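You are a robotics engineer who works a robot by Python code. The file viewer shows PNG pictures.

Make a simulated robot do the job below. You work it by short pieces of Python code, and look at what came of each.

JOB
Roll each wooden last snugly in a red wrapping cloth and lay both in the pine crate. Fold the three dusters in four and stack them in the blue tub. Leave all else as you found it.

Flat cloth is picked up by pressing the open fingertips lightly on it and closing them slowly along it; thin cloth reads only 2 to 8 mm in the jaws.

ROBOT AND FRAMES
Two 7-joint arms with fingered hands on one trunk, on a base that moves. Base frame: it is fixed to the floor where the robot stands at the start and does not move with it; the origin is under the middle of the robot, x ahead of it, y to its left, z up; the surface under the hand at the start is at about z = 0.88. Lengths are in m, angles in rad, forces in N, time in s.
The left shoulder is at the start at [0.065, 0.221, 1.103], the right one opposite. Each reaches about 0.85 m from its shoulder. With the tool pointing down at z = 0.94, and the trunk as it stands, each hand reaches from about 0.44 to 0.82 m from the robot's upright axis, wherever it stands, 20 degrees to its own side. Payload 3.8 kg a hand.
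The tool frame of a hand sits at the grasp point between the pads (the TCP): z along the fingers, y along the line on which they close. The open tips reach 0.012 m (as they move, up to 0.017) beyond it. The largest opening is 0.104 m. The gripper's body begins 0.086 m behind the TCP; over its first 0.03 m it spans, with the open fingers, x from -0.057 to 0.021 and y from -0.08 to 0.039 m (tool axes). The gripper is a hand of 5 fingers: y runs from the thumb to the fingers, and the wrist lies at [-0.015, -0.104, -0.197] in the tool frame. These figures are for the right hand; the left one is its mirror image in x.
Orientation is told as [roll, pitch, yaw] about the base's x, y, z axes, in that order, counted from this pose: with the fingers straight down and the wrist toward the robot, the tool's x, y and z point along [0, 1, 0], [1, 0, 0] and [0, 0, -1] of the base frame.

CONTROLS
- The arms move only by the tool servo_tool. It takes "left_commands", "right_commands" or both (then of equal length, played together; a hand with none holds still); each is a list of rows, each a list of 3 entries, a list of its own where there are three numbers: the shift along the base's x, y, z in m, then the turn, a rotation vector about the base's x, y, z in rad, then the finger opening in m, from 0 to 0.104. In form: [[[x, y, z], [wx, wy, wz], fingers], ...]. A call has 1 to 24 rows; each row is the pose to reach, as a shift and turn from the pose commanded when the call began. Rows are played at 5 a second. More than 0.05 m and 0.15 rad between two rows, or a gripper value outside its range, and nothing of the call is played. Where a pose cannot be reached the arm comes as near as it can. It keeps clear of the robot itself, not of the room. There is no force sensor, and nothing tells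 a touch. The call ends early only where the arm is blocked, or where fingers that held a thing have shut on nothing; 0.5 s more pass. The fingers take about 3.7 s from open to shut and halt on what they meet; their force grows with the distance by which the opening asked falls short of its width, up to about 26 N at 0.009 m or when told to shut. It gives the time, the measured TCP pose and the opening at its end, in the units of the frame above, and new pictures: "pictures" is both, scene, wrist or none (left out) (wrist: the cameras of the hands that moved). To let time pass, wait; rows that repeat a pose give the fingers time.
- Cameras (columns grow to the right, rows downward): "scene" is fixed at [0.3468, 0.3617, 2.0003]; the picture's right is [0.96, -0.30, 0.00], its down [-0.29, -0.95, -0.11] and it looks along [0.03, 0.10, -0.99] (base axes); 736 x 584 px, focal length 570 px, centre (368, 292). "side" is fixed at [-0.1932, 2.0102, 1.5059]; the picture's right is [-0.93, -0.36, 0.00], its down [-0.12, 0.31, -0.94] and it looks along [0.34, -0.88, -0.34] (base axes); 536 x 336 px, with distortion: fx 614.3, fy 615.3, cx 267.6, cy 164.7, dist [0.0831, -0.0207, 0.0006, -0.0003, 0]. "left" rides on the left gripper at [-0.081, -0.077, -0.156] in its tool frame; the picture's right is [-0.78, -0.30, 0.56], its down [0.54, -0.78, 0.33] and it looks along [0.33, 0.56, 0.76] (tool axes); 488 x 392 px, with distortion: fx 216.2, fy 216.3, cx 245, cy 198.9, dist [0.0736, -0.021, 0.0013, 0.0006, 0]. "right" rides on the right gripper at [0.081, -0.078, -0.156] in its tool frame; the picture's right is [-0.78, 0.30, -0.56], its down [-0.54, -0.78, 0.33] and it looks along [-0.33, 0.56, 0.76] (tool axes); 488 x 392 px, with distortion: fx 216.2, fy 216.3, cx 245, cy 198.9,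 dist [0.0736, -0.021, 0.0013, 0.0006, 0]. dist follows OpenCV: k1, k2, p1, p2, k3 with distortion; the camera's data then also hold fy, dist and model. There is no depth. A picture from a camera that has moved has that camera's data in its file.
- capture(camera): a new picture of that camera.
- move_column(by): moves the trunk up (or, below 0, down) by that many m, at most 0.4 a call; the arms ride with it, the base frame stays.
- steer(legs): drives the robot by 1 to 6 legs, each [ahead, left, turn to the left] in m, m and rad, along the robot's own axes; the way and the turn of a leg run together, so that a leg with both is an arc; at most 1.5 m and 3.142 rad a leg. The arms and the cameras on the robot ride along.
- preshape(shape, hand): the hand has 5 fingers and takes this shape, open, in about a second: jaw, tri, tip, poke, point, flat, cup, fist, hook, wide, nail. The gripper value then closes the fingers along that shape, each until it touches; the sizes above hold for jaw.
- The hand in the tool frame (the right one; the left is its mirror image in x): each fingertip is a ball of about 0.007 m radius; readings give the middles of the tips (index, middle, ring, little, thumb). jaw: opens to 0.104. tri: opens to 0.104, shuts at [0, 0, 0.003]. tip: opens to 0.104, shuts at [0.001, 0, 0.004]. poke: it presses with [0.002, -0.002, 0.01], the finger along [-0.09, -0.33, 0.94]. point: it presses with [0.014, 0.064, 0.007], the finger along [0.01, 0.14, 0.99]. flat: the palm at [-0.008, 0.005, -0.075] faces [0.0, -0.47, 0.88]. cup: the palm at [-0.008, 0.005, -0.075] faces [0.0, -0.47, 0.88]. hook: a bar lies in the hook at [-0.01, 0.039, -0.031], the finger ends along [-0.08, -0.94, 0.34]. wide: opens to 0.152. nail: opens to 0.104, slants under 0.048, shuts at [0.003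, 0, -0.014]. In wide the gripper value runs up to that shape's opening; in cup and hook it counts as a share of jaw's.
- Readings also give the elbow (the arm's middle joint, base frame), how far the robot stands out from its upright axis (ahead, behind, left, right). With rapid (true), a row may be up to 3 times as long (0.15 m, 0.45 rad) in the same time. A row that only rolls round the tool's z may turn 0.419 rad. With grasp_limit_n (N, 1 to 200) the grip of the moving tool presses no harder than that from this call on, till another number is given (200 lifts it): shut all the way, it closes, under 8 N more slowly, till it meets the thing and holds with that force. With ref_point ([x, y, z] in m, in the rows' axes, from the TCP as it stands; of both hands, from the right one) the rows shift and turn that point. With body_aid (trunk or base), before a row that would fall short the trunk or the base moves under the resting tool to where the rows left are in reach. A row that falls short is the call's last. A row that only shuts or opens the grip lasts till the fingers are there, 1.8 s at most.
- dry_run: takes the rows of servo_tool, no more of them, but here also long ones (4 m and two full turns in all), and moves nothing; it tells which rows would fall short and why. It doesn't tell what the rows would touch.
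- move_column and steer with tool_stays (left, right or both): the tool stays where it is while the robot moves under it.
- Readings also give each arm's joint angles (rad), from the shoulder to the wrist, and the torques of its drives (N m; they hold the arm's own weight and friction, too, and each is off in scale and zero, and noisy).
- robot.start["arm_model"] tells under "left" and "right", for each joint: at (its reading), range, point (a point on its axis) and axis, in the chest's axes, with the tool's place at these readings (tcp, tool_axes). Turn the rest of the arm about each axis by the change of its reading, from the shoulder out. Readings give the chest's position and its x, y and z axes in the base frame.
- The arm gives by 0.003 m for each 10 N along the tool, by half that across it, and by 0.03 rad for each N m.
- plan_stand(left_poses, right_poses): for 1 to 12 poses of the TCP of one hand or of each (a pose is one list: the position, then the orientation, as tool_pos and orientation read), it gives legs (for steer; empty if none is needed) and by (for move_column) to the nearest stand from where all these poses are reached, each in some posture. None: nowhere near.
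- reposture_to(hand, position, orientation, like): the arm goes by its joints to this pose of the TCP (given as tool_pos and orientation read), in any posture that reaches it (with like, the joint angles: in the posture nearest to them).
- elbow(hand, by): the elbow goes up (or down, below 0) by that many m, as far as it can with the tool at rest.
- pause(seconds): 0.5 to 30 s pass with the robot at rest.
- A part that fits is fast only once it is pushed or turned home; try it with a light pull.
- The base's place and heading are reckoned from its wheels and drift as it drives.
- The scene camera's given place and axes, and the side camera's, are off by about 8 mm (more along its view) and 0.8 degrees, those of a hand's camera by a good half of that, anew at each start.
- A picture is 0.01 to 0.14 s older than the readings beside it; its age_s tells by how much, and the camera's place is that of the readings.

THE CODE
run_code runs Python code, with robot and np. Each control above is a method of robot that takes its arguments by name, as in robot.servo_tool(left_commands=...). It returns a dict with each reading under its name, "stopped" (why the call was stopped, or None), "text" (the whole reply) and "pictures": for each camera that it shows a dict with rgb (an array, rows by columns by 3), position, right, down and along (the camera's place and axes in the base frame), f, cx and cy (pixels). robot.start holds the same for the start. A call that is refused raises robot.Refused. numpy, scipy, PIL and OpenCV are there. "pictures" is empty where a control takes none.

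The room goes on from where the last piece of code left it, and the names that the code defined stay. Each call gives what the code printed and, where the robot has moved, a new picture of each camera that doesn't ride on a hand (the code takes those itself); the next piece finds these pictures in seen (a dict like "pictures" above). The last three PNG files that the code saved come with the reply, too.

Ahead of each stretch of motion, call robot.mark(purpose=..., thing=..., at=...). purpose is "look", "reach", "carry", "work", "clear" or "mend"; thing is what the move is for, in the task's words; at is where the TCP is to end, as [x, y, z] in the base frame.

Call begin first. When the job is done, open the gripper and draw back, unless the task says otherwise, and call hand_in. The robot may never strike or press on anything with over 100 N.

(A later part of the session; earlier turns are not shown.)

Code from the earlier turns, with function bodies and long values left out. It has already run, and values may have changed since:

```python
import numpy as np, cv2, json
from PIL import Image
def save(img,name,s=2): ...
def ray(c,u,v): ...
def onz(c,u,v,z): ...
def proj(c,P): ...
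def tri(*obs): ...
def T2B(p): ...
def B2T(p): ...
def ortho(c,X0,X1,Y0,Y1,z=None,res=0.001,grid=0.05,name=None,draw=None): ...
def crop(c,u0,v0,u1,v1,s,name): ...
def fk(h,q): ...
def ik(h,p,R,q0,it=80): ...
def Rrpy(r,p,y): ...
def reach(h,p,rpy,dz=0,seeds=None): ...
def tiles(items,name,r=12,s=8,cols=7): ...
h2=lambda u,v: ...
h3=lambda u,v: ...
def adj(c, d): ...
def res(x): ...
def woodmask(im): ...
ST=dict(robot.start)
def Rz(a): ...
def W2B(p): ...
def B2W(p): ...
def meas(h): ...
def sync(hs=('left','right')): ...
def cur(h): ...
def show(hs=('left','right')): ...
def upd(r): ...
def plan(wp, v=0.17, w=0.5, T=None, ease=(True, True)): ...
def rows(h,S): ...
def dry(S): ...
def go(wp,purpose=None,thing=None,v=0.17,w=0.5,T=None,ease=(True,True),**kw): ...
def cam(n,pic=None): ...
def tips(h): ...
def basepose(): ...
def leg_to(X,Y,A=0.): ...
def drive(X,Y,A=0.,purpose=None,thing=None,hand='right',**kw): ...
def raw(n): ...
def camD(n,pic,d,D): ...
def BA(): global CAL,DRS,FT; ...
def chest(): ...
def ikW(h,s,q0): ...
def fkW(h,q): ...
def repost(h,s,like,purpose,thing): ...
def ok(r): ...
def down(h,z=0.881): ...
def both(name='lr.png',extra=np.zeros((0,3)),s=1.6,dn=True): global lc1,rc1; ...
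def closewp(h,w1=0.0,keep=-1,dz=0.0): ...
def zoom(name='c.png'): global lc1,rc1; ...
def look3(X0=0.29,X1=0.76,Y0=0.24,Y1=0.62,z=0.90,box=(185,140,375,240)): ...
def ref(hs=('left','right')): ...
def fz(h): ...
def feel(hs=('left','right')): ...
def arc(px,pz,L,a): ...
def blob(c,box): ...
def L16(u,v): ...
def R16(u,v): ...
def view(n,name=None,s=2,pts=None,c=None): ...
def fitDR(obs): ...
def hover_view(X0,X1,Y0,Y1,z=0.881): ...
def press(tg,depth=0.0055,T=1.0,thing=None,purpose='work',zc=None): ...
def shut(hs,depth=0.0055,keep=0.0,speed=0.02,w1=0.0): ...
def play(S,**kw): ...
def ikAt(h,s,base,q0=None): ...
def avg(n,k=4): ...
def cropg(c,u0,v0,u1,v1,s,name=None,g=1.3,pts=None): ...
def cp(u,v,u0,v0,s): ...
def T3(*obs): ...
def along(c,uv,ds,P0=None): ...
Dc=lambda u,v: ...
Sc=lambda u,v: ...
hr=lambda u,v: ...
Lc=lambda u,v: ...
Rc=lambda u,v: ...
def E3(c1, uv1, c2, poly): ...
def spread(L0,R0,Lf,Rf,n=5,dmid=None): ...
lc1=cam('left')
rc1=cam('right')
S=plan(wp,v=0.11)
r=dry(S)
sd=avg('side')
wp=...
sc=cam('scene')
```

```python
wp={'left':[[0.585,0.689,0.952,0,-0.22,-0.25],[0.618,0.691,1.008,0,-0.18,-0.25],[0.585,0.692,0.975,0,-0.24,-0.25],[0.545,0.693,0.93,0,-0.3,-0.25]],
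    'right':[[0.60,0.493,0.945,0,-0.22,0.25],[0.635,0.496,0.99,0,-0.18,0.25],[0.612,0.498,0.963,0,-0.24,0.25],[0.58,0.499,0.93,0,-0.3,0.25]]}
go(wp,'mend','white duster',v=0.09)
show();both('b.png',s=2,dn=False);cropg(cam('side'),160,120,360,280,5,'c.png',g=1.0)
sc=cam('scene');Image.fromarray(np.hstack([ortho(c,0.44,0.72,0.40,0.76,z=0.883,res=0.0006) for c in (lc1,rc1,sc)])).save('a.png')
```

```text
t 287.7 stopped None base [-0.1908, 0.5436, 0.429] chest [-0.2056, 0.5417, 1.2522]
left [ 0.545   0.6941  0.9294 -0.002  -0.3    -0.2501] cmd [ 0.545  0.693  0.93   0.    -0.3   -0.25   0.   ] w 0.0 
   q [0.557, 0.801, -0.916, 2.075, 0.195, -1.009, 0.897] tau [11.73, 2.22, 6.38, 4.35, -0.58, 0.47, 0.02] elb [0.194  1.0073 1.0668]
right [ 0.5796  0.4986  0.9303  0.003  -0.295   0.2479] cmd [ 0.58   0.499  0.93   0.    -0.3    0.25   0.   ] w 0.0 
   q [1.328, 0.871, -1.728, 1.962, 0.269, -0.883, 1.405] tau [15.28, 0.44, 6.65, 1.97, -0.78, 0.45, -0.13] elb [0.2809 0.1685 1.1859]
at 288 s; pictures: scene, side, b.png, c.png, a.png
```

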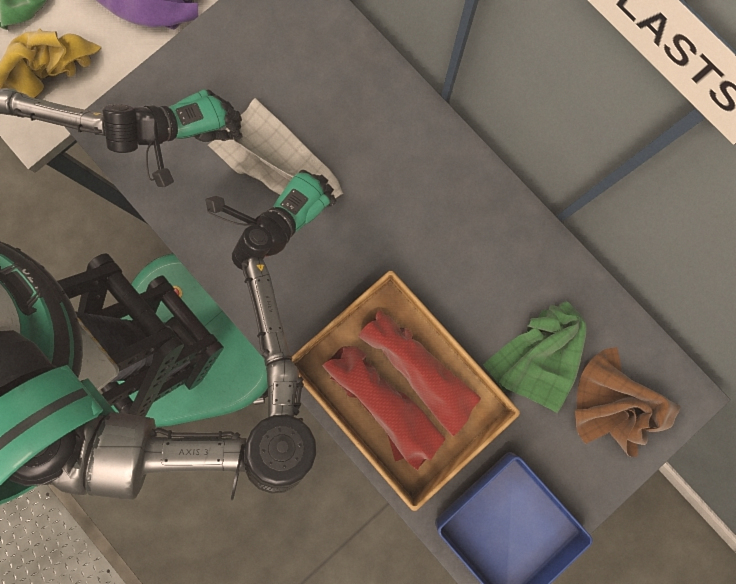

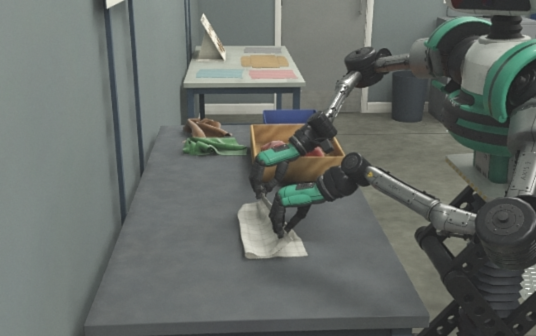

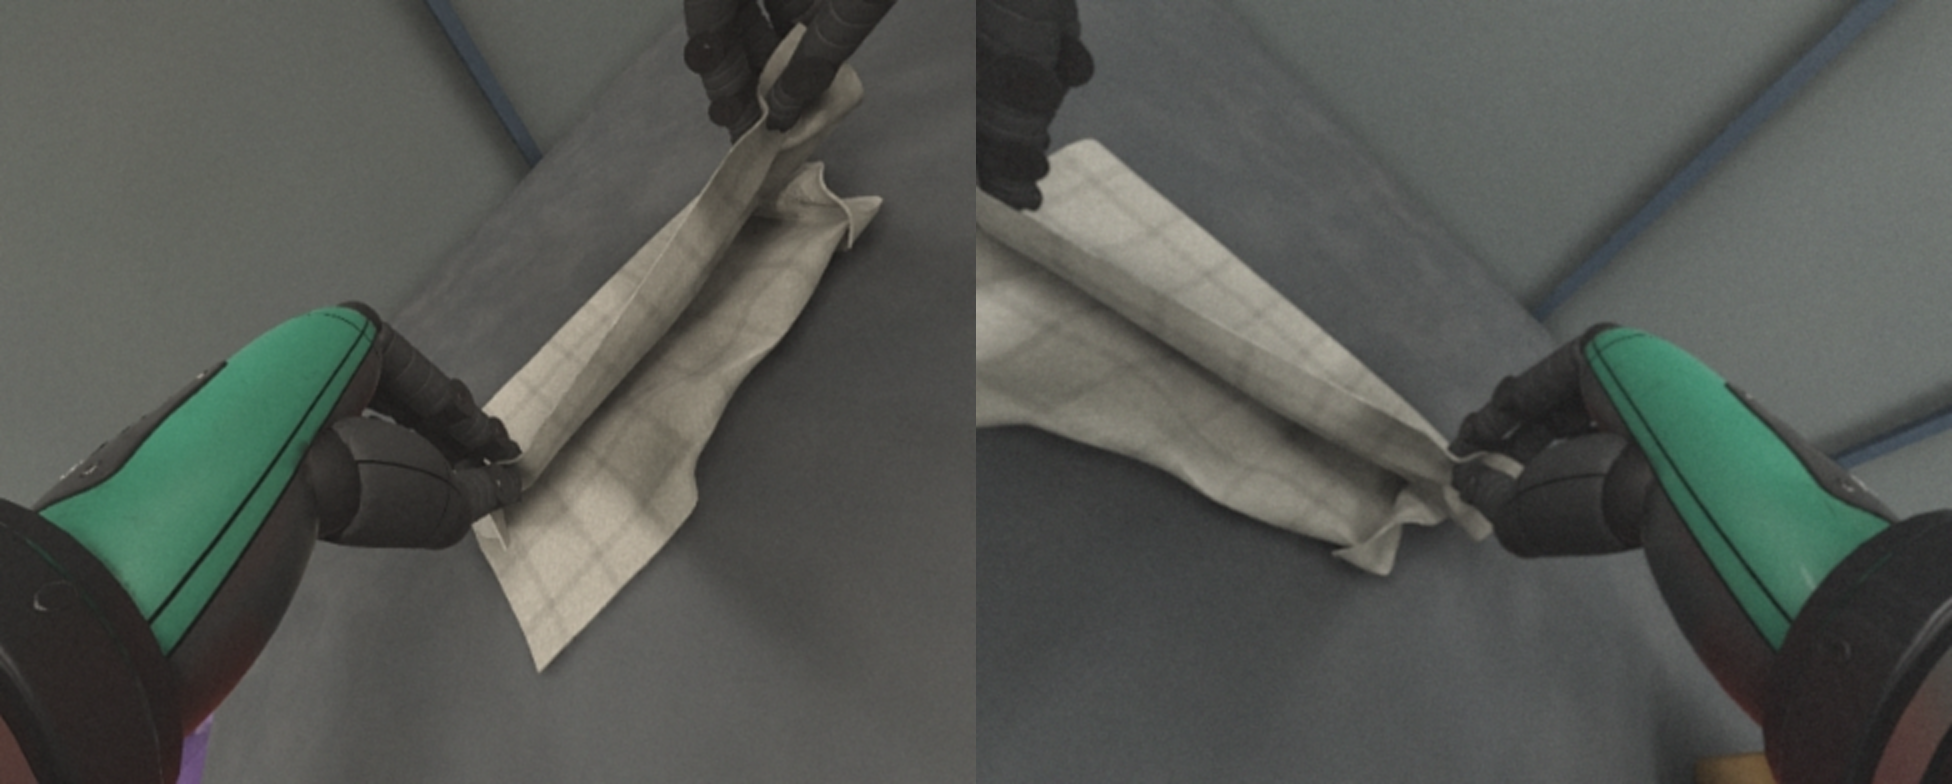

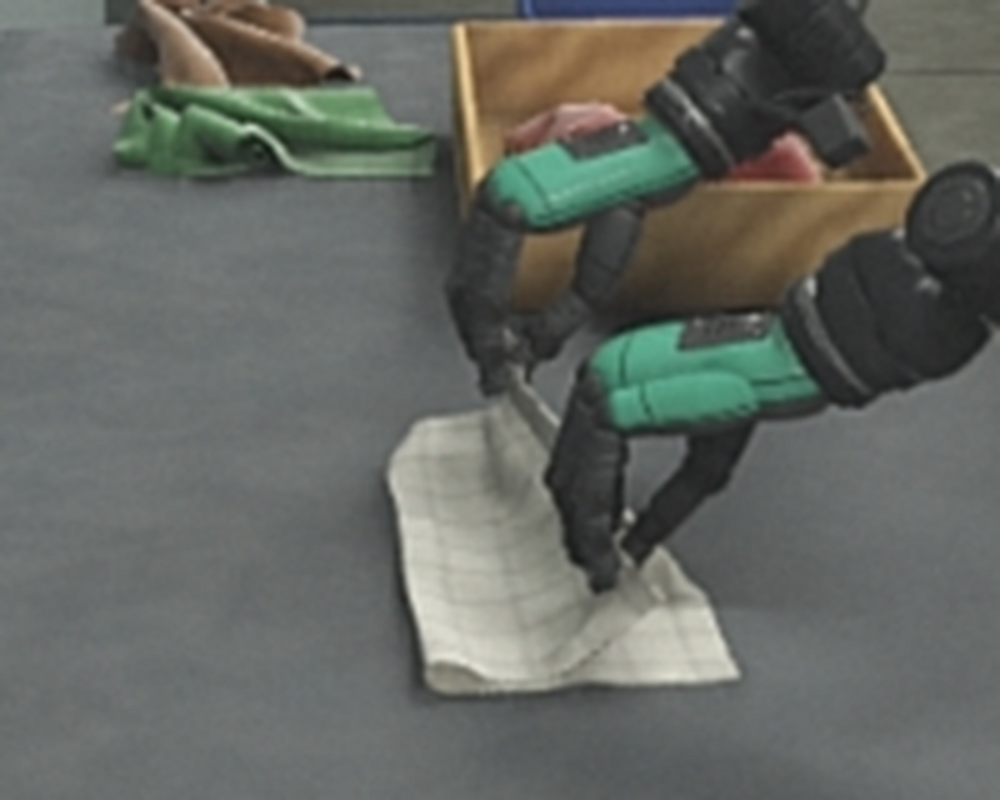

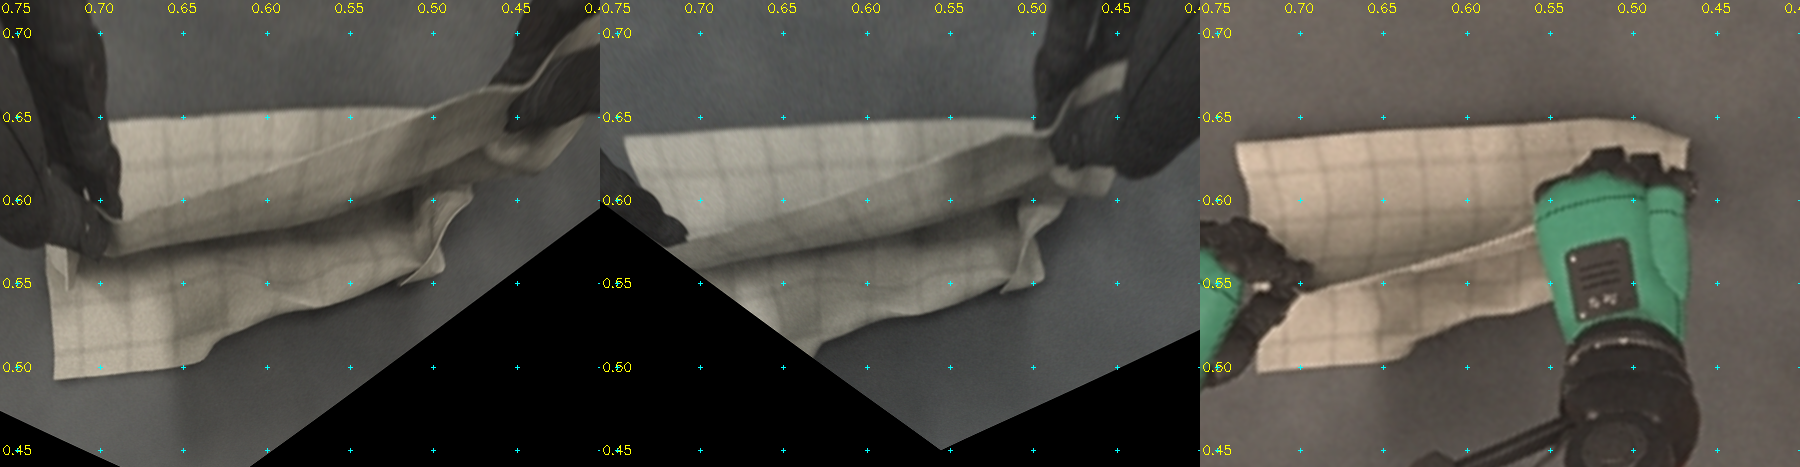

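```python
wp={'left':[[0.526,0.695,0.912,0,-0.3,-0.25],[0.511,0.696,0.899,0,-0.3,-0.25]],
    'right':[[0.565,0.499,0.916,0,-0.3,0.25],[0.552,0.499,0.904,0,-0.3,0.25]]}
go(wp,'work','white duster',v=0.05)
cropg(cam('side'),160,120,360,280,5,'c.png',g=1.0)
go({'left':[[0.499,0.699,0.899,0,-0.22,-0.25,0.032]],'right':[[0.54,0.496,0.904,0,-0.22,0.25,0.032]]},'clear','white duster',T=[1.2])
go({'left':[[0.497,0.70,0.925,0,-0.2,-0.25,0.04],[0.49,0.73,0.98,0,-0.1,-0.3,0.05]],'right':[[0.538,0.496,0.93,0,-0.2,0.25,0.04],[0.53,0.49,0.98,0,-0.1,0.45,0.055]]},'clear','white duster',v=0.1)
show();both('b.png',s=2,dn=False)
sc=cam('scene');Image.fromarray(np.hstack([ortho(c,0.44,0.72,0.40,0.76,z=0.886,res=0.0006) for c in (lc1,rc1,sc)])).save('a.png')
```

```text
t 293.0 stopped None base [-0.1908, 0.5436, 0.429] chest [-0.2058, 0.5415, 1.2528]
left [ 0.4903  0.7311  0.9804 -0.005  -0.107  -0.2961] cmd [ 0.49  0.73  0.98  0.   -0.1  -0.3   0.05] w 0.0494 
   q [0.63, 0.991, -0.813, 2.274, 0.607, -1.204, 0.778] tau [10.04, 3.89, 6.41, 3.16, -0.61, 0.68, 0.09] elb [0.1849 1.046  1.114 ]
right [ 0.5304  0.491   0.9797 -0.002  -0.105   0.4419] cmd [ 0.53   0.49   0.98   0.    -0.1    0.45   0.055] w 0.0543 
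   q [1.536, 0.991, -1.745, 2.101, 0.791, -0.866, 0.979] tau [13.92, -0.2, 6.69, 1.09, -0.69, 0.74, -0.04] elb [0.2637 0.1446 1.231 ]
at 293 s; pictures: scene, side, c.png, b.png, a.png
```

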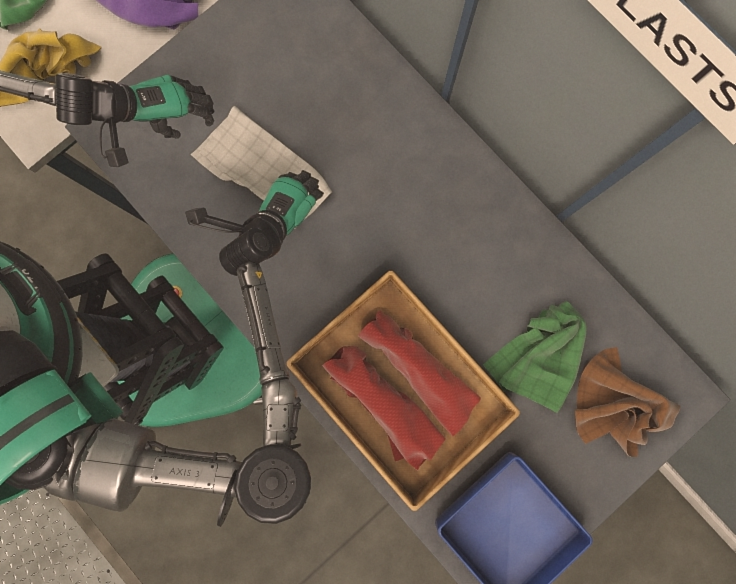

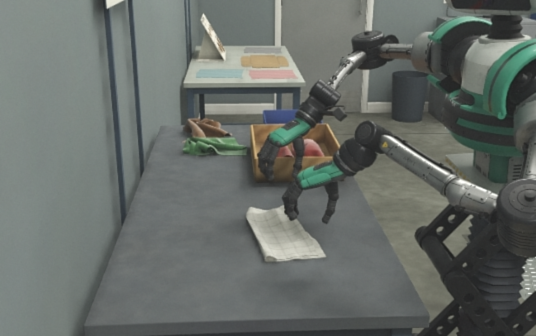

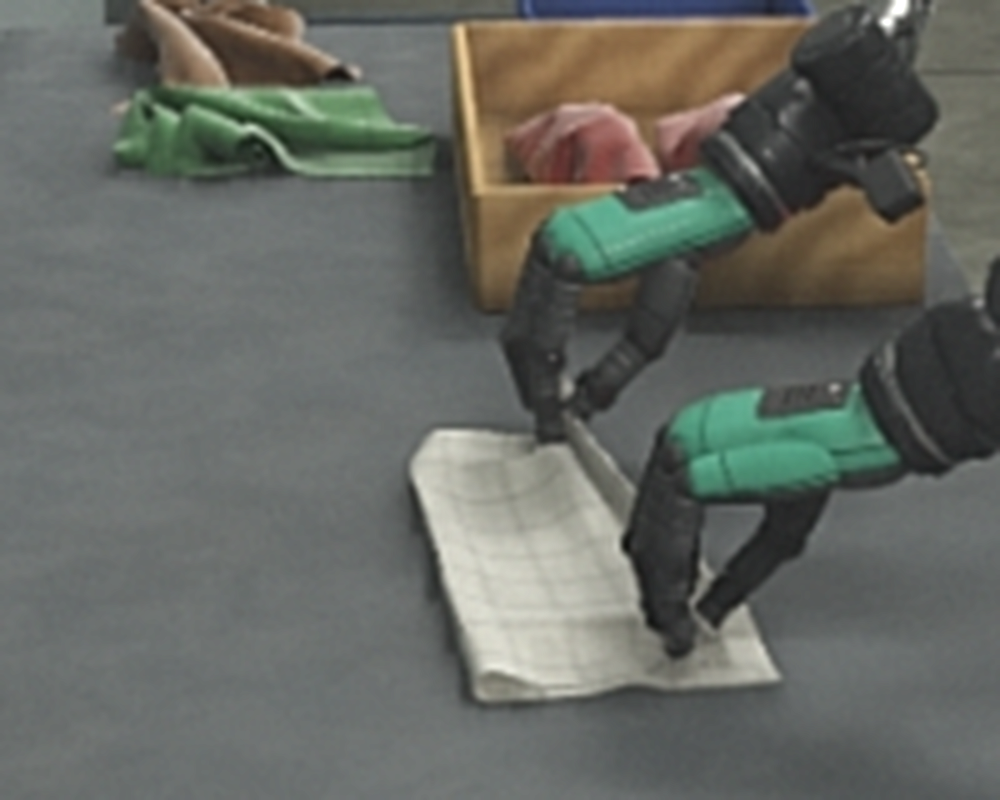

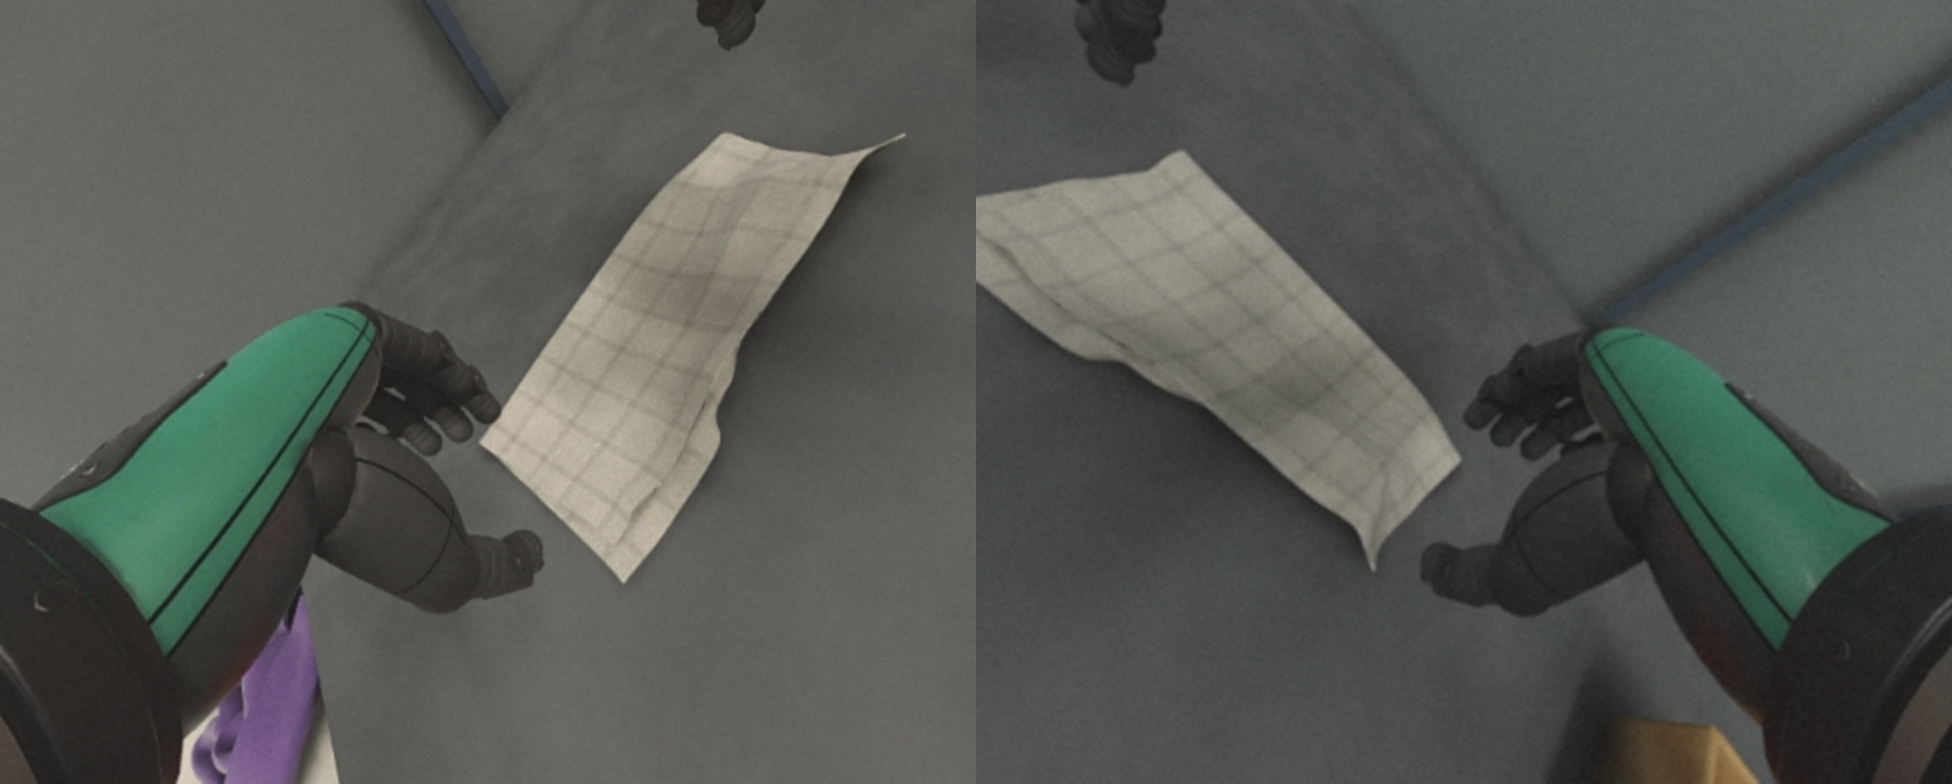

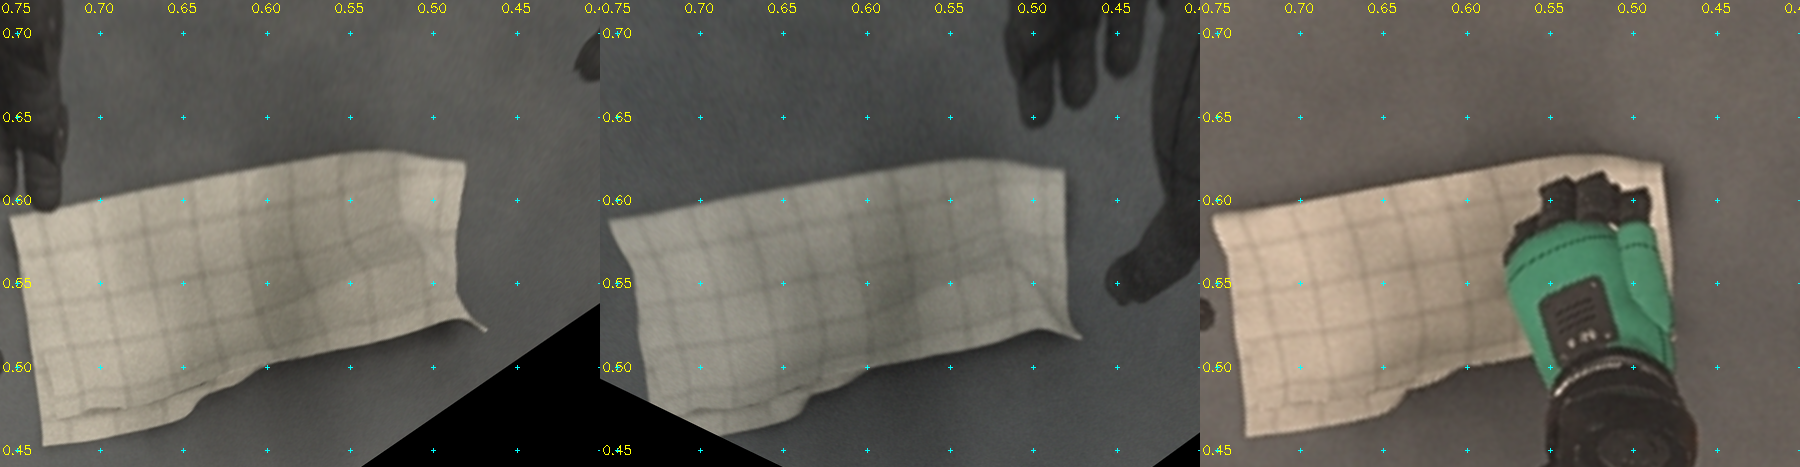

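```python
yw=1.72
wp={'right':[[0.545,0.56,0.975,0,-0.05,1.15,0.062],[0.553,0.612,0.925,0,-0.02,yw,0.066]],'left':[[0.48,0.79,1.0,0,-0.1,-0.3],[0.475,0.82,1.01,0,-0.1,-0.35]]}
q=ST['right_joint angles']
for p in wp['right']: q,e=ikW('right',p[:6],q);print(np.round(q,2),e)
S=plan(wp,v=0.12,w=0.6);r=dry(S)
if 'every row' in r['text']:
    robot.mark(purpose='reach',thing='white duster',at=W2B([0.553,0.612,0.89]).tolist());play(S)
    show();print(tips('right'));both('b.png',s=2,dn=True)
    sc=cam('scene');Image.fromarray(np.hstack([ortho(c,0.42,0.70,0.43,0.79,z=0.884,res=0.0006,draw=tips('right')) for c in (lc1,rc1,sc)])).save('a.png')
```

```text
Traceback (most recent call last):
  File "code113", line 4, in <module>
    for p in wp['right']: q,e=ikW('right',p[:6],q);print(np.round(q,2),e)
                              ~~~^^^^^^^^^^^^^^^^^
  File "code17", line 7, in ikW
    cp,ca=chest();return ik(h,ca.T@(np.array(s[:3])-cp),ca.T@Rrpy(*s[3:6]),q0)
                                                             ~~~~^^^^^^^^^
  File "code4", line 26, in Rrpy
    def Rrpy(r,p,y): return Rot.from_euler('xyz',[r,p,y]).as_matrix()@R0
                            ~~~~~~~~~~~~~~~~~~~~~~~~~~~~~~~~~~~~~~~~~^~~
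ValueError: matmul: Input operand 1 has a mismatch in its core dimension 0, with gufunc signature (n?,k),(k,m?)->(n?,m?) (size 7 is different from 3)
at 293 s; pictures: none, as the robot has not moved
```

```python
R0=np.array([[0,1,0],[1,0,0],[0,0,-1]],float)
import types,builtins
used={}
for n,f in list(globals().items()):
    if isinstance(f,types.FunctionType) and f.__code__.co_filename.startswith('code'):
        def names(c):
            s=set(c.co_names)
            for k in c.co_consts:
                if isinstance(k,types.CodeType): s|=names(k)
            return s
        for g in names(f.__code__):
            if g in globals() and not isinstance(globals()[g],(types.FunctionType,types.ModuleType,type)): used.setdefault(g,[]).append(n)
print({k:v[:4] for k,v in used.items()})
q=ST['right_joint angles']
for p in wp['right']: q,e=ikW('right',p[:6],q);print(np.round(q,2),e)
S=plan(wp,v=0.12,w=0.6);r=dry(S)
if 'every row' in r['text']:
    robot.mark(purpose='reach',thing='white duster',at=W2B([0.553,0.612,0.89]).tolist());play(S)
    show();print(tips('right'));both('b.png',s=2,dn=True)
    sc=cam('scene');Image.fromarray(np.hstack([ortho(c,0.42,0.70,0.43,0.79,z=0.884,res=0.0006,draw=tips('right')) for c in (lc1,rc1,sc)])).save('a.png')
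```

```text
{'RT': ['T2B', 'B2T', 'cam', 'camD'], 'ZT': ['ortho'], 'AM': ['fk', 'ik'], 'R0': ['Rrpy'], 'CP': ['reach'], 'CA': ['reach'], 'OBS': ['res', 'BA'], 'KS': ['res', 'BA'], 'CN': ['res', 'BA'], 'DR': ['cam', 'W2B', 'B2W', 'meas'], 'CAL': ['cam', 'BA', 'fitDR'], 'robot': ['cam', 'dry', 'play', 'go'], 'TH': ['meas', 'cur', 'rows', 'play'], 'ST': ['meas', 'sync', 'show', 'upd'], 'CMD': ['sync', 'cur', 'rows', 'play'], 'TIPS': ['upd'], 'NS': ['BA'], 'x': ['BA', 'fitDR'], 'OB2': ['BA'], 'FT': ['BA'], 'DRS': ['BA'], 'rc1': ['both', 'zoom', 'hover_view', 'Rc'], 'lc1': ['both', 'zoom', 'hover_view', 'Lc'], 'REF': ['ref', 'fz'], 'ZC': ['press'], 'sc': ['Sc'], 'sd': ['Dc']}
[ 1.64  0.73 -1.84  1.72  1.71 -0.63 -0.25] 0.00011863802347455529
[ 1.43  0.41 -1.68  1.23  2.07 -0.97 -1.12] 0.0002329153470932437
DRY 11 every row is in reach
left fingertips at the last pose, as now bent (base frame): [[0.135, 0.927, 1.009], [0.134, 0.944, 1.009], [0.133, 0.961, 1.013], [0.133, 0.976, 1.025], [0.07, 0.928, 1.003]]
right fingertips at the last pose, as now bent (base frame): [[0.235, 0.798, 0.921], [0.249, 0.807, 0.921], [0.264, 0.816, 0.925], [0.275, 0.826, 0.937], [0.278, 0.741, 0.921]]
t 295.6 stopped None base [-0.1908, 0.5436, 0.429] chest [-0.2055, 0.542, 1.2515]
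left [ 0.4757  0.8215  1.0096 -0.002  -0.105  -0.3451] cmd [ 0.475  0.82   1.01   0.    -0.1   -0.35   0.05 ] w 0.0494 
   q [0.543, 1.417, -0.649, 2.325, 0.958, -0.908, 0.63] tau [8.67, 6.17, 7.07, 1.52, -0.41, 0.57, 0.07] elb [0.1198 1.0992 1.206 ]
right [ 0.5528  0.6134  0.9238  0.005  -0.023   1.7149] cmd [ 0.553  0.612  0.925  0.    -0.02   1.72   0.066] w 0.0678 
   q [1.381, 0.41, -1.592, 1.234, 1.995, -1.005, -1.086] tau [19.3, 0.37, 6.77, 1.89, 0.41, 0.69, -0.04] elb [0.351  0.2841 1.1829]
[[0.5409 0.6511 0.9203]
 [0.558  0.6549 0.9205]
 [0.5742 0.6567 0.9237]
 [0.5893 0.6608 0.9362]
 [0.558  0.5745 0.9191]]
at 296 s; pictures: scene, side, b.png, a.png
```

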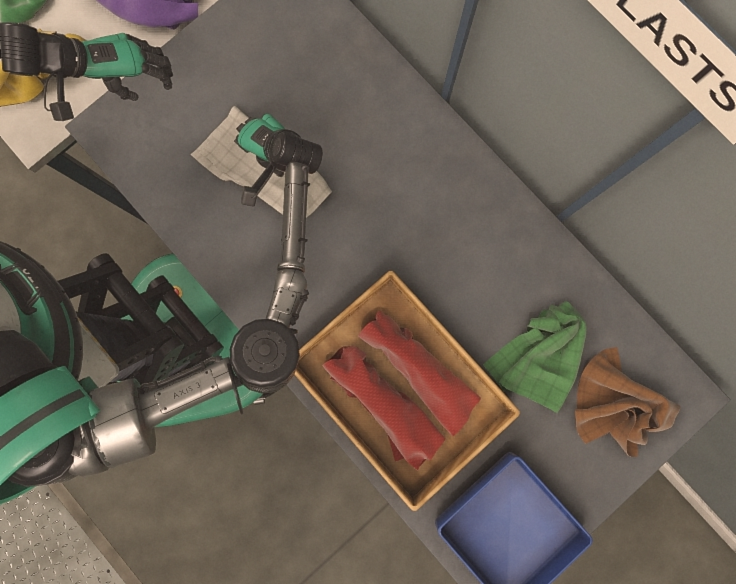

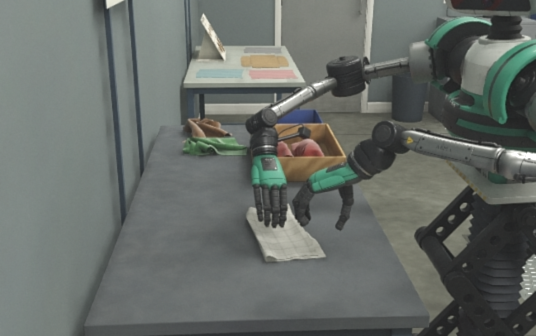

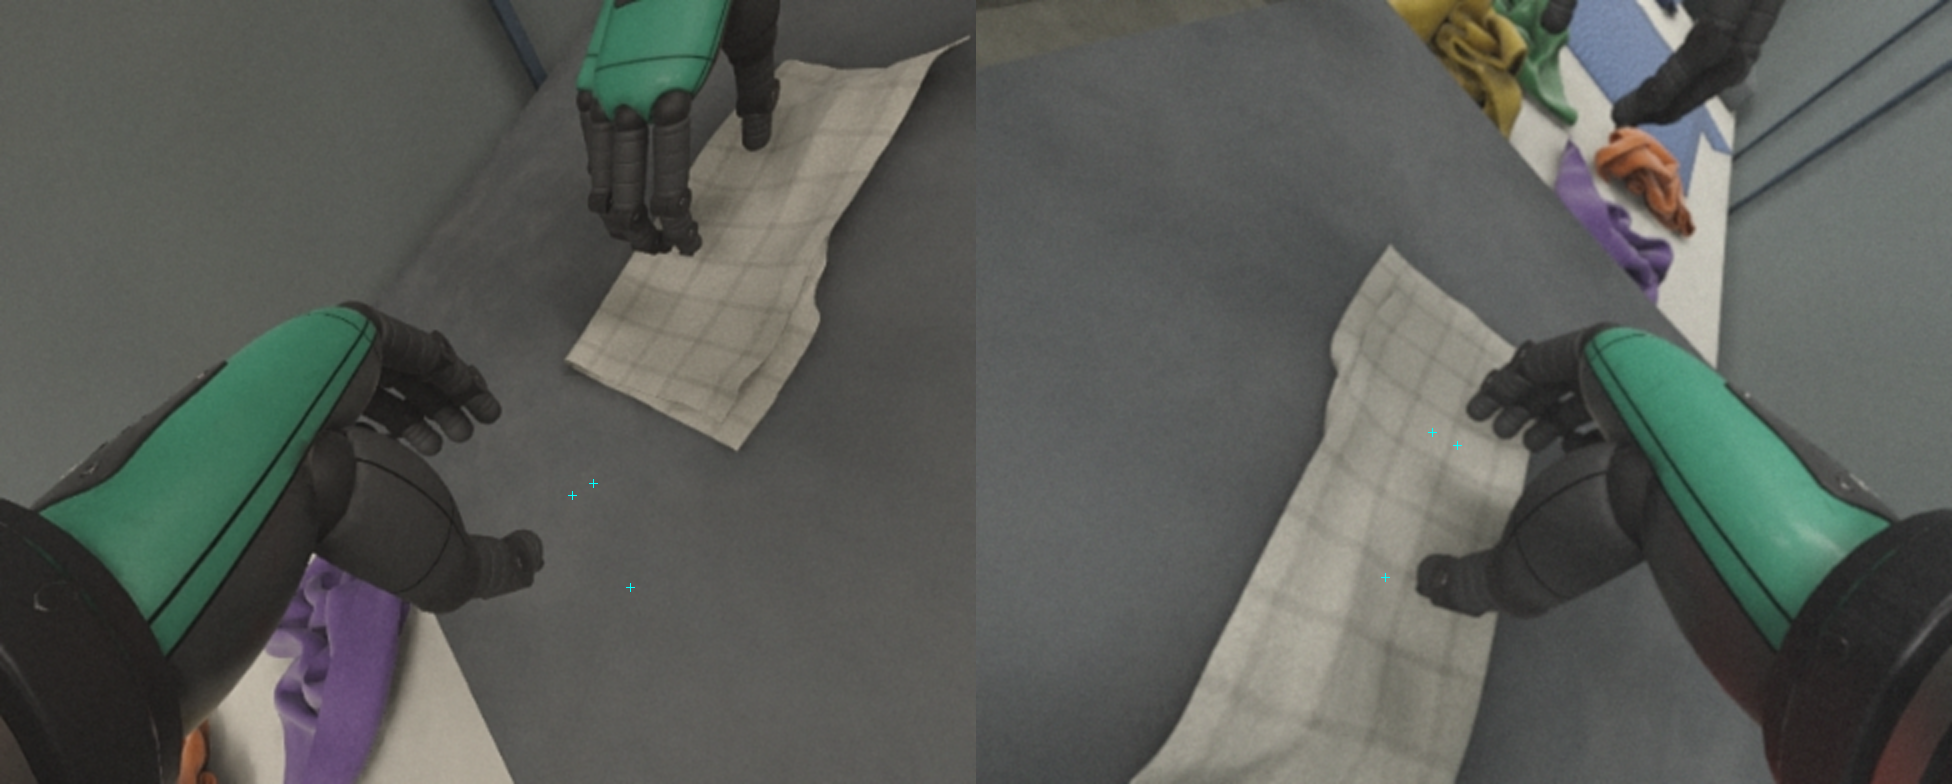

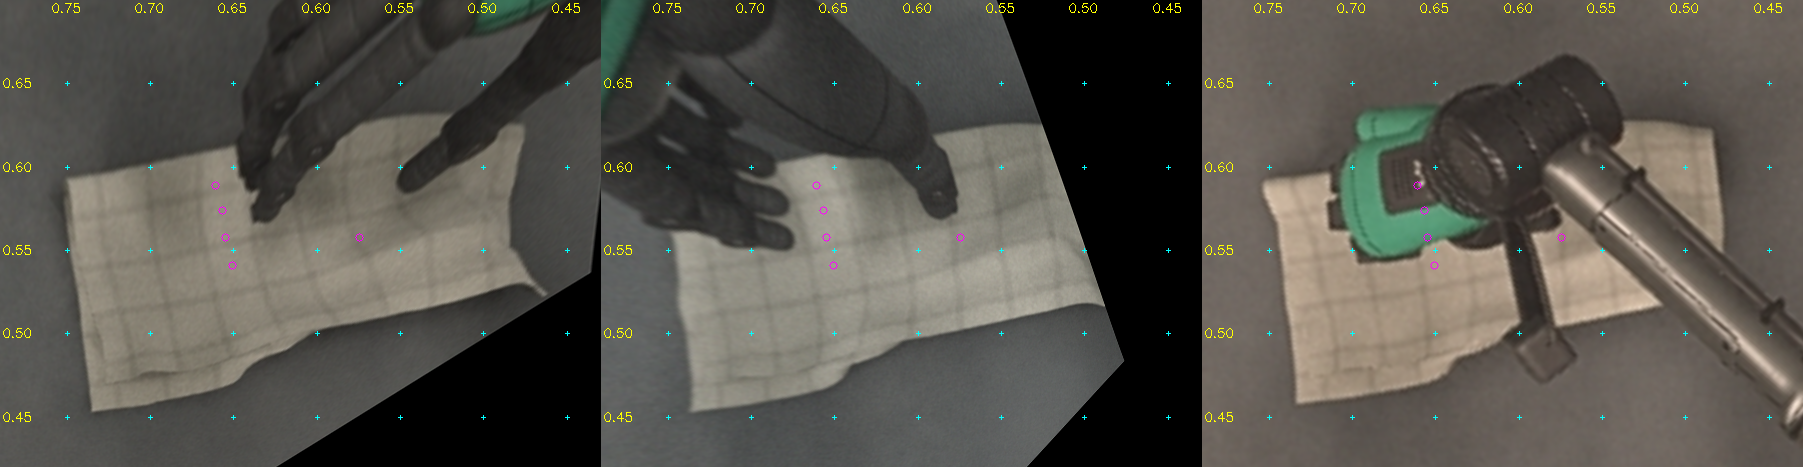

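```python
press({'right':[0.551,0.611,0,-0.015,1.745]},depth=0.005,thing='white duster')
```

```text
right z 0.8913 err mm [ 0.7  1.5  5.3 -4.   3.  -4.1] w 0.0678 Fz 11.1 tipz [0.8873 0.8876 0.8869] y [ 0.0389  0.0402 -0.04  ]
at 297 s; pictures: scene, side
```

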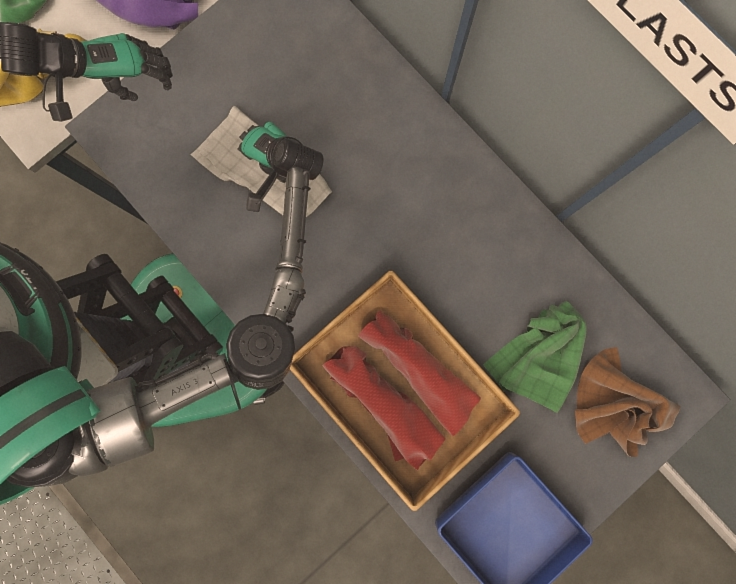

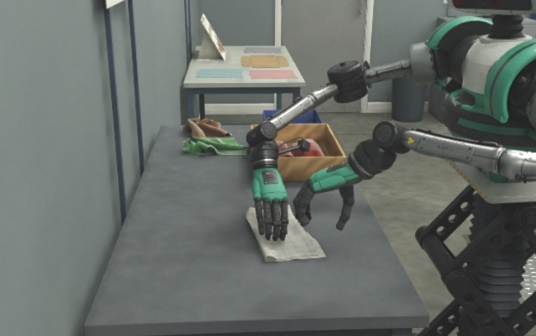

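```python
shut(['right'],depth=0.0048,w1=0.024)
both('b.png',s=2,dn=False);cropg(cam('side'),200,160,360,280,6,'c.png',g=1.0);
```

```text
right z 0.8909 err mm [ 0.8  1.8  4.4 -3.  -4.  -2.1] w 0.0219 Fz 9.8 tipz [0.8871 0.8874 0.8881] y [ 0.0169  0.0185 -0.0148]
at 304 s; pictures: scene, side, b.png, c.png
```

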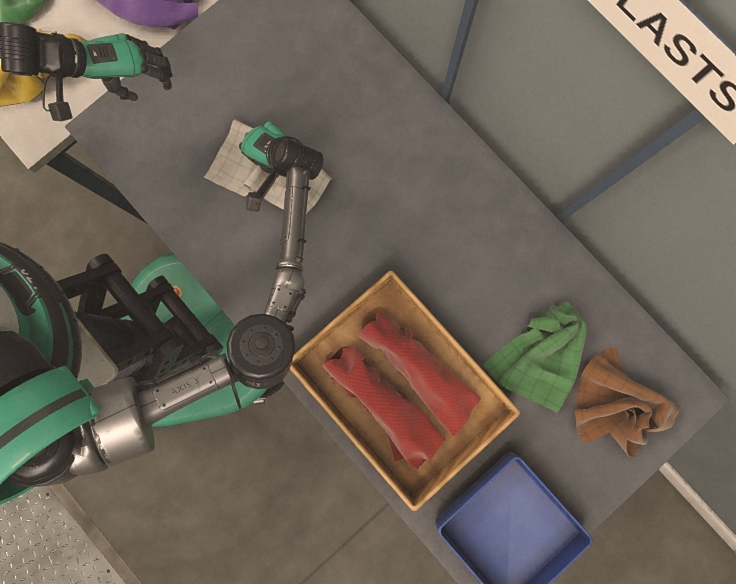

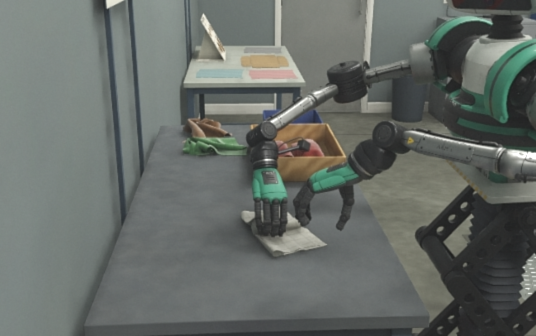

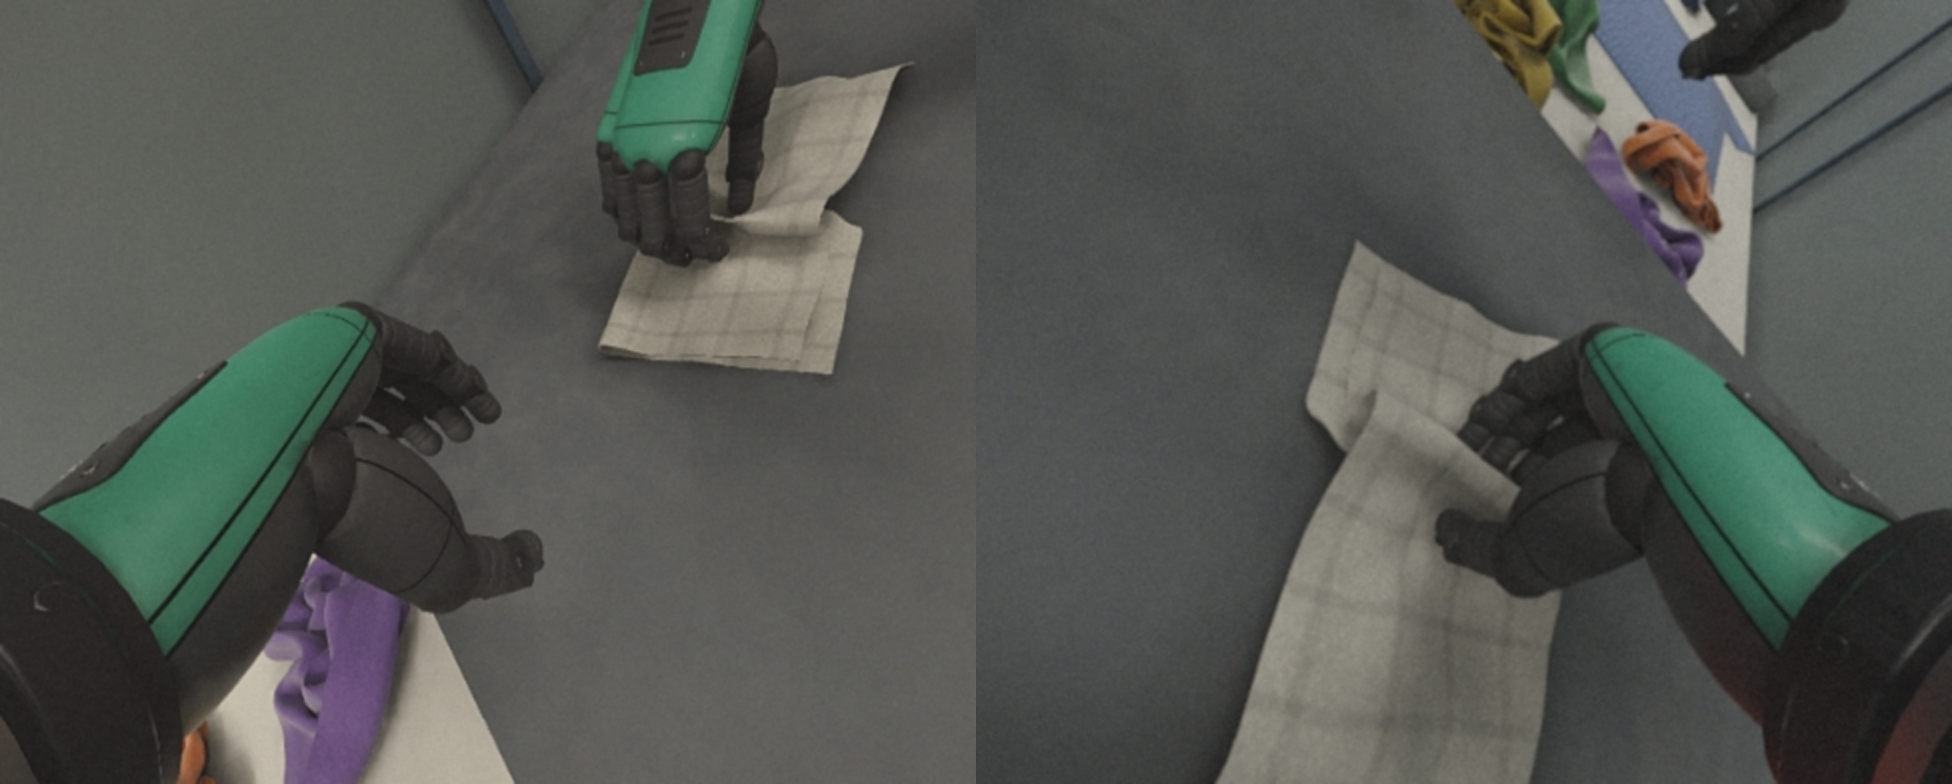

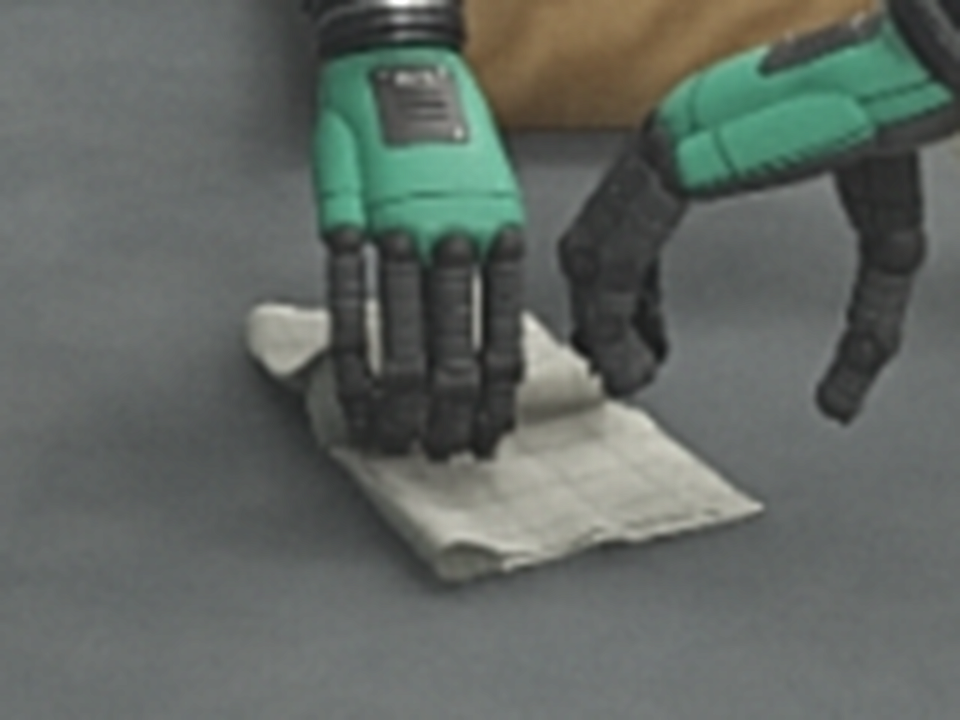

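```python
shut(['right'],depth=0.0035,w1=0.0)
go({'right':[[None,None,0.905],[0.553,0.612,0.935]]},'work','white duster',v=0.06,ease=(True,False))
show();both('b.png',s=2,dn=False);cropg(cam('side'),200,140,360,280,6,'c.png',g=1.0);
```

```text
right z 0.8908 err mm [ 1.   0.9  3.4 -3.  -6.  -2.1] w 0.0054 Fz 8.3 tipz [0.887  0.8877 0.8907] y [ 0.0094  0.0086 -0.0038]
t 307.6 stopped None base [-0.1908, 0.5436, 0.429] chest [-0.206, 0.5415, 1.2527]
left [ 0.4753  0.8214  1.0093 -0.001  -0.105  -0.3521] cmd [ 0.475  0.82   1.01   0.    -0.1   -0.35   0.05 ] w 0.0494 
   q [0.539, 1.419, -0.651, 2.32, 0.962, -0.899, 0.618] tau [8.27, 6.25, 7.15, 1.4, -0.35, 0.66, 0.08] elb [0.1201 1.0991 1.208 ]
right [ 0.5536  0.6123  0.935   0.     -0.016   1.7429] cmd [ 0.553  0.612  0.935  0.    -0.015  1.745  0.   ] w 0.0 
   q [1.391, 0.407, -1.576, 1.23, 1.991, -1.04, -1.1] tau [18.46, -0.28, 6.73, 1.7, 0.59, 0.5, -0.14] elb [0.3512 0.2849 1.1881]
at 308 s; pictures: scene, side, b.png, c.png
```

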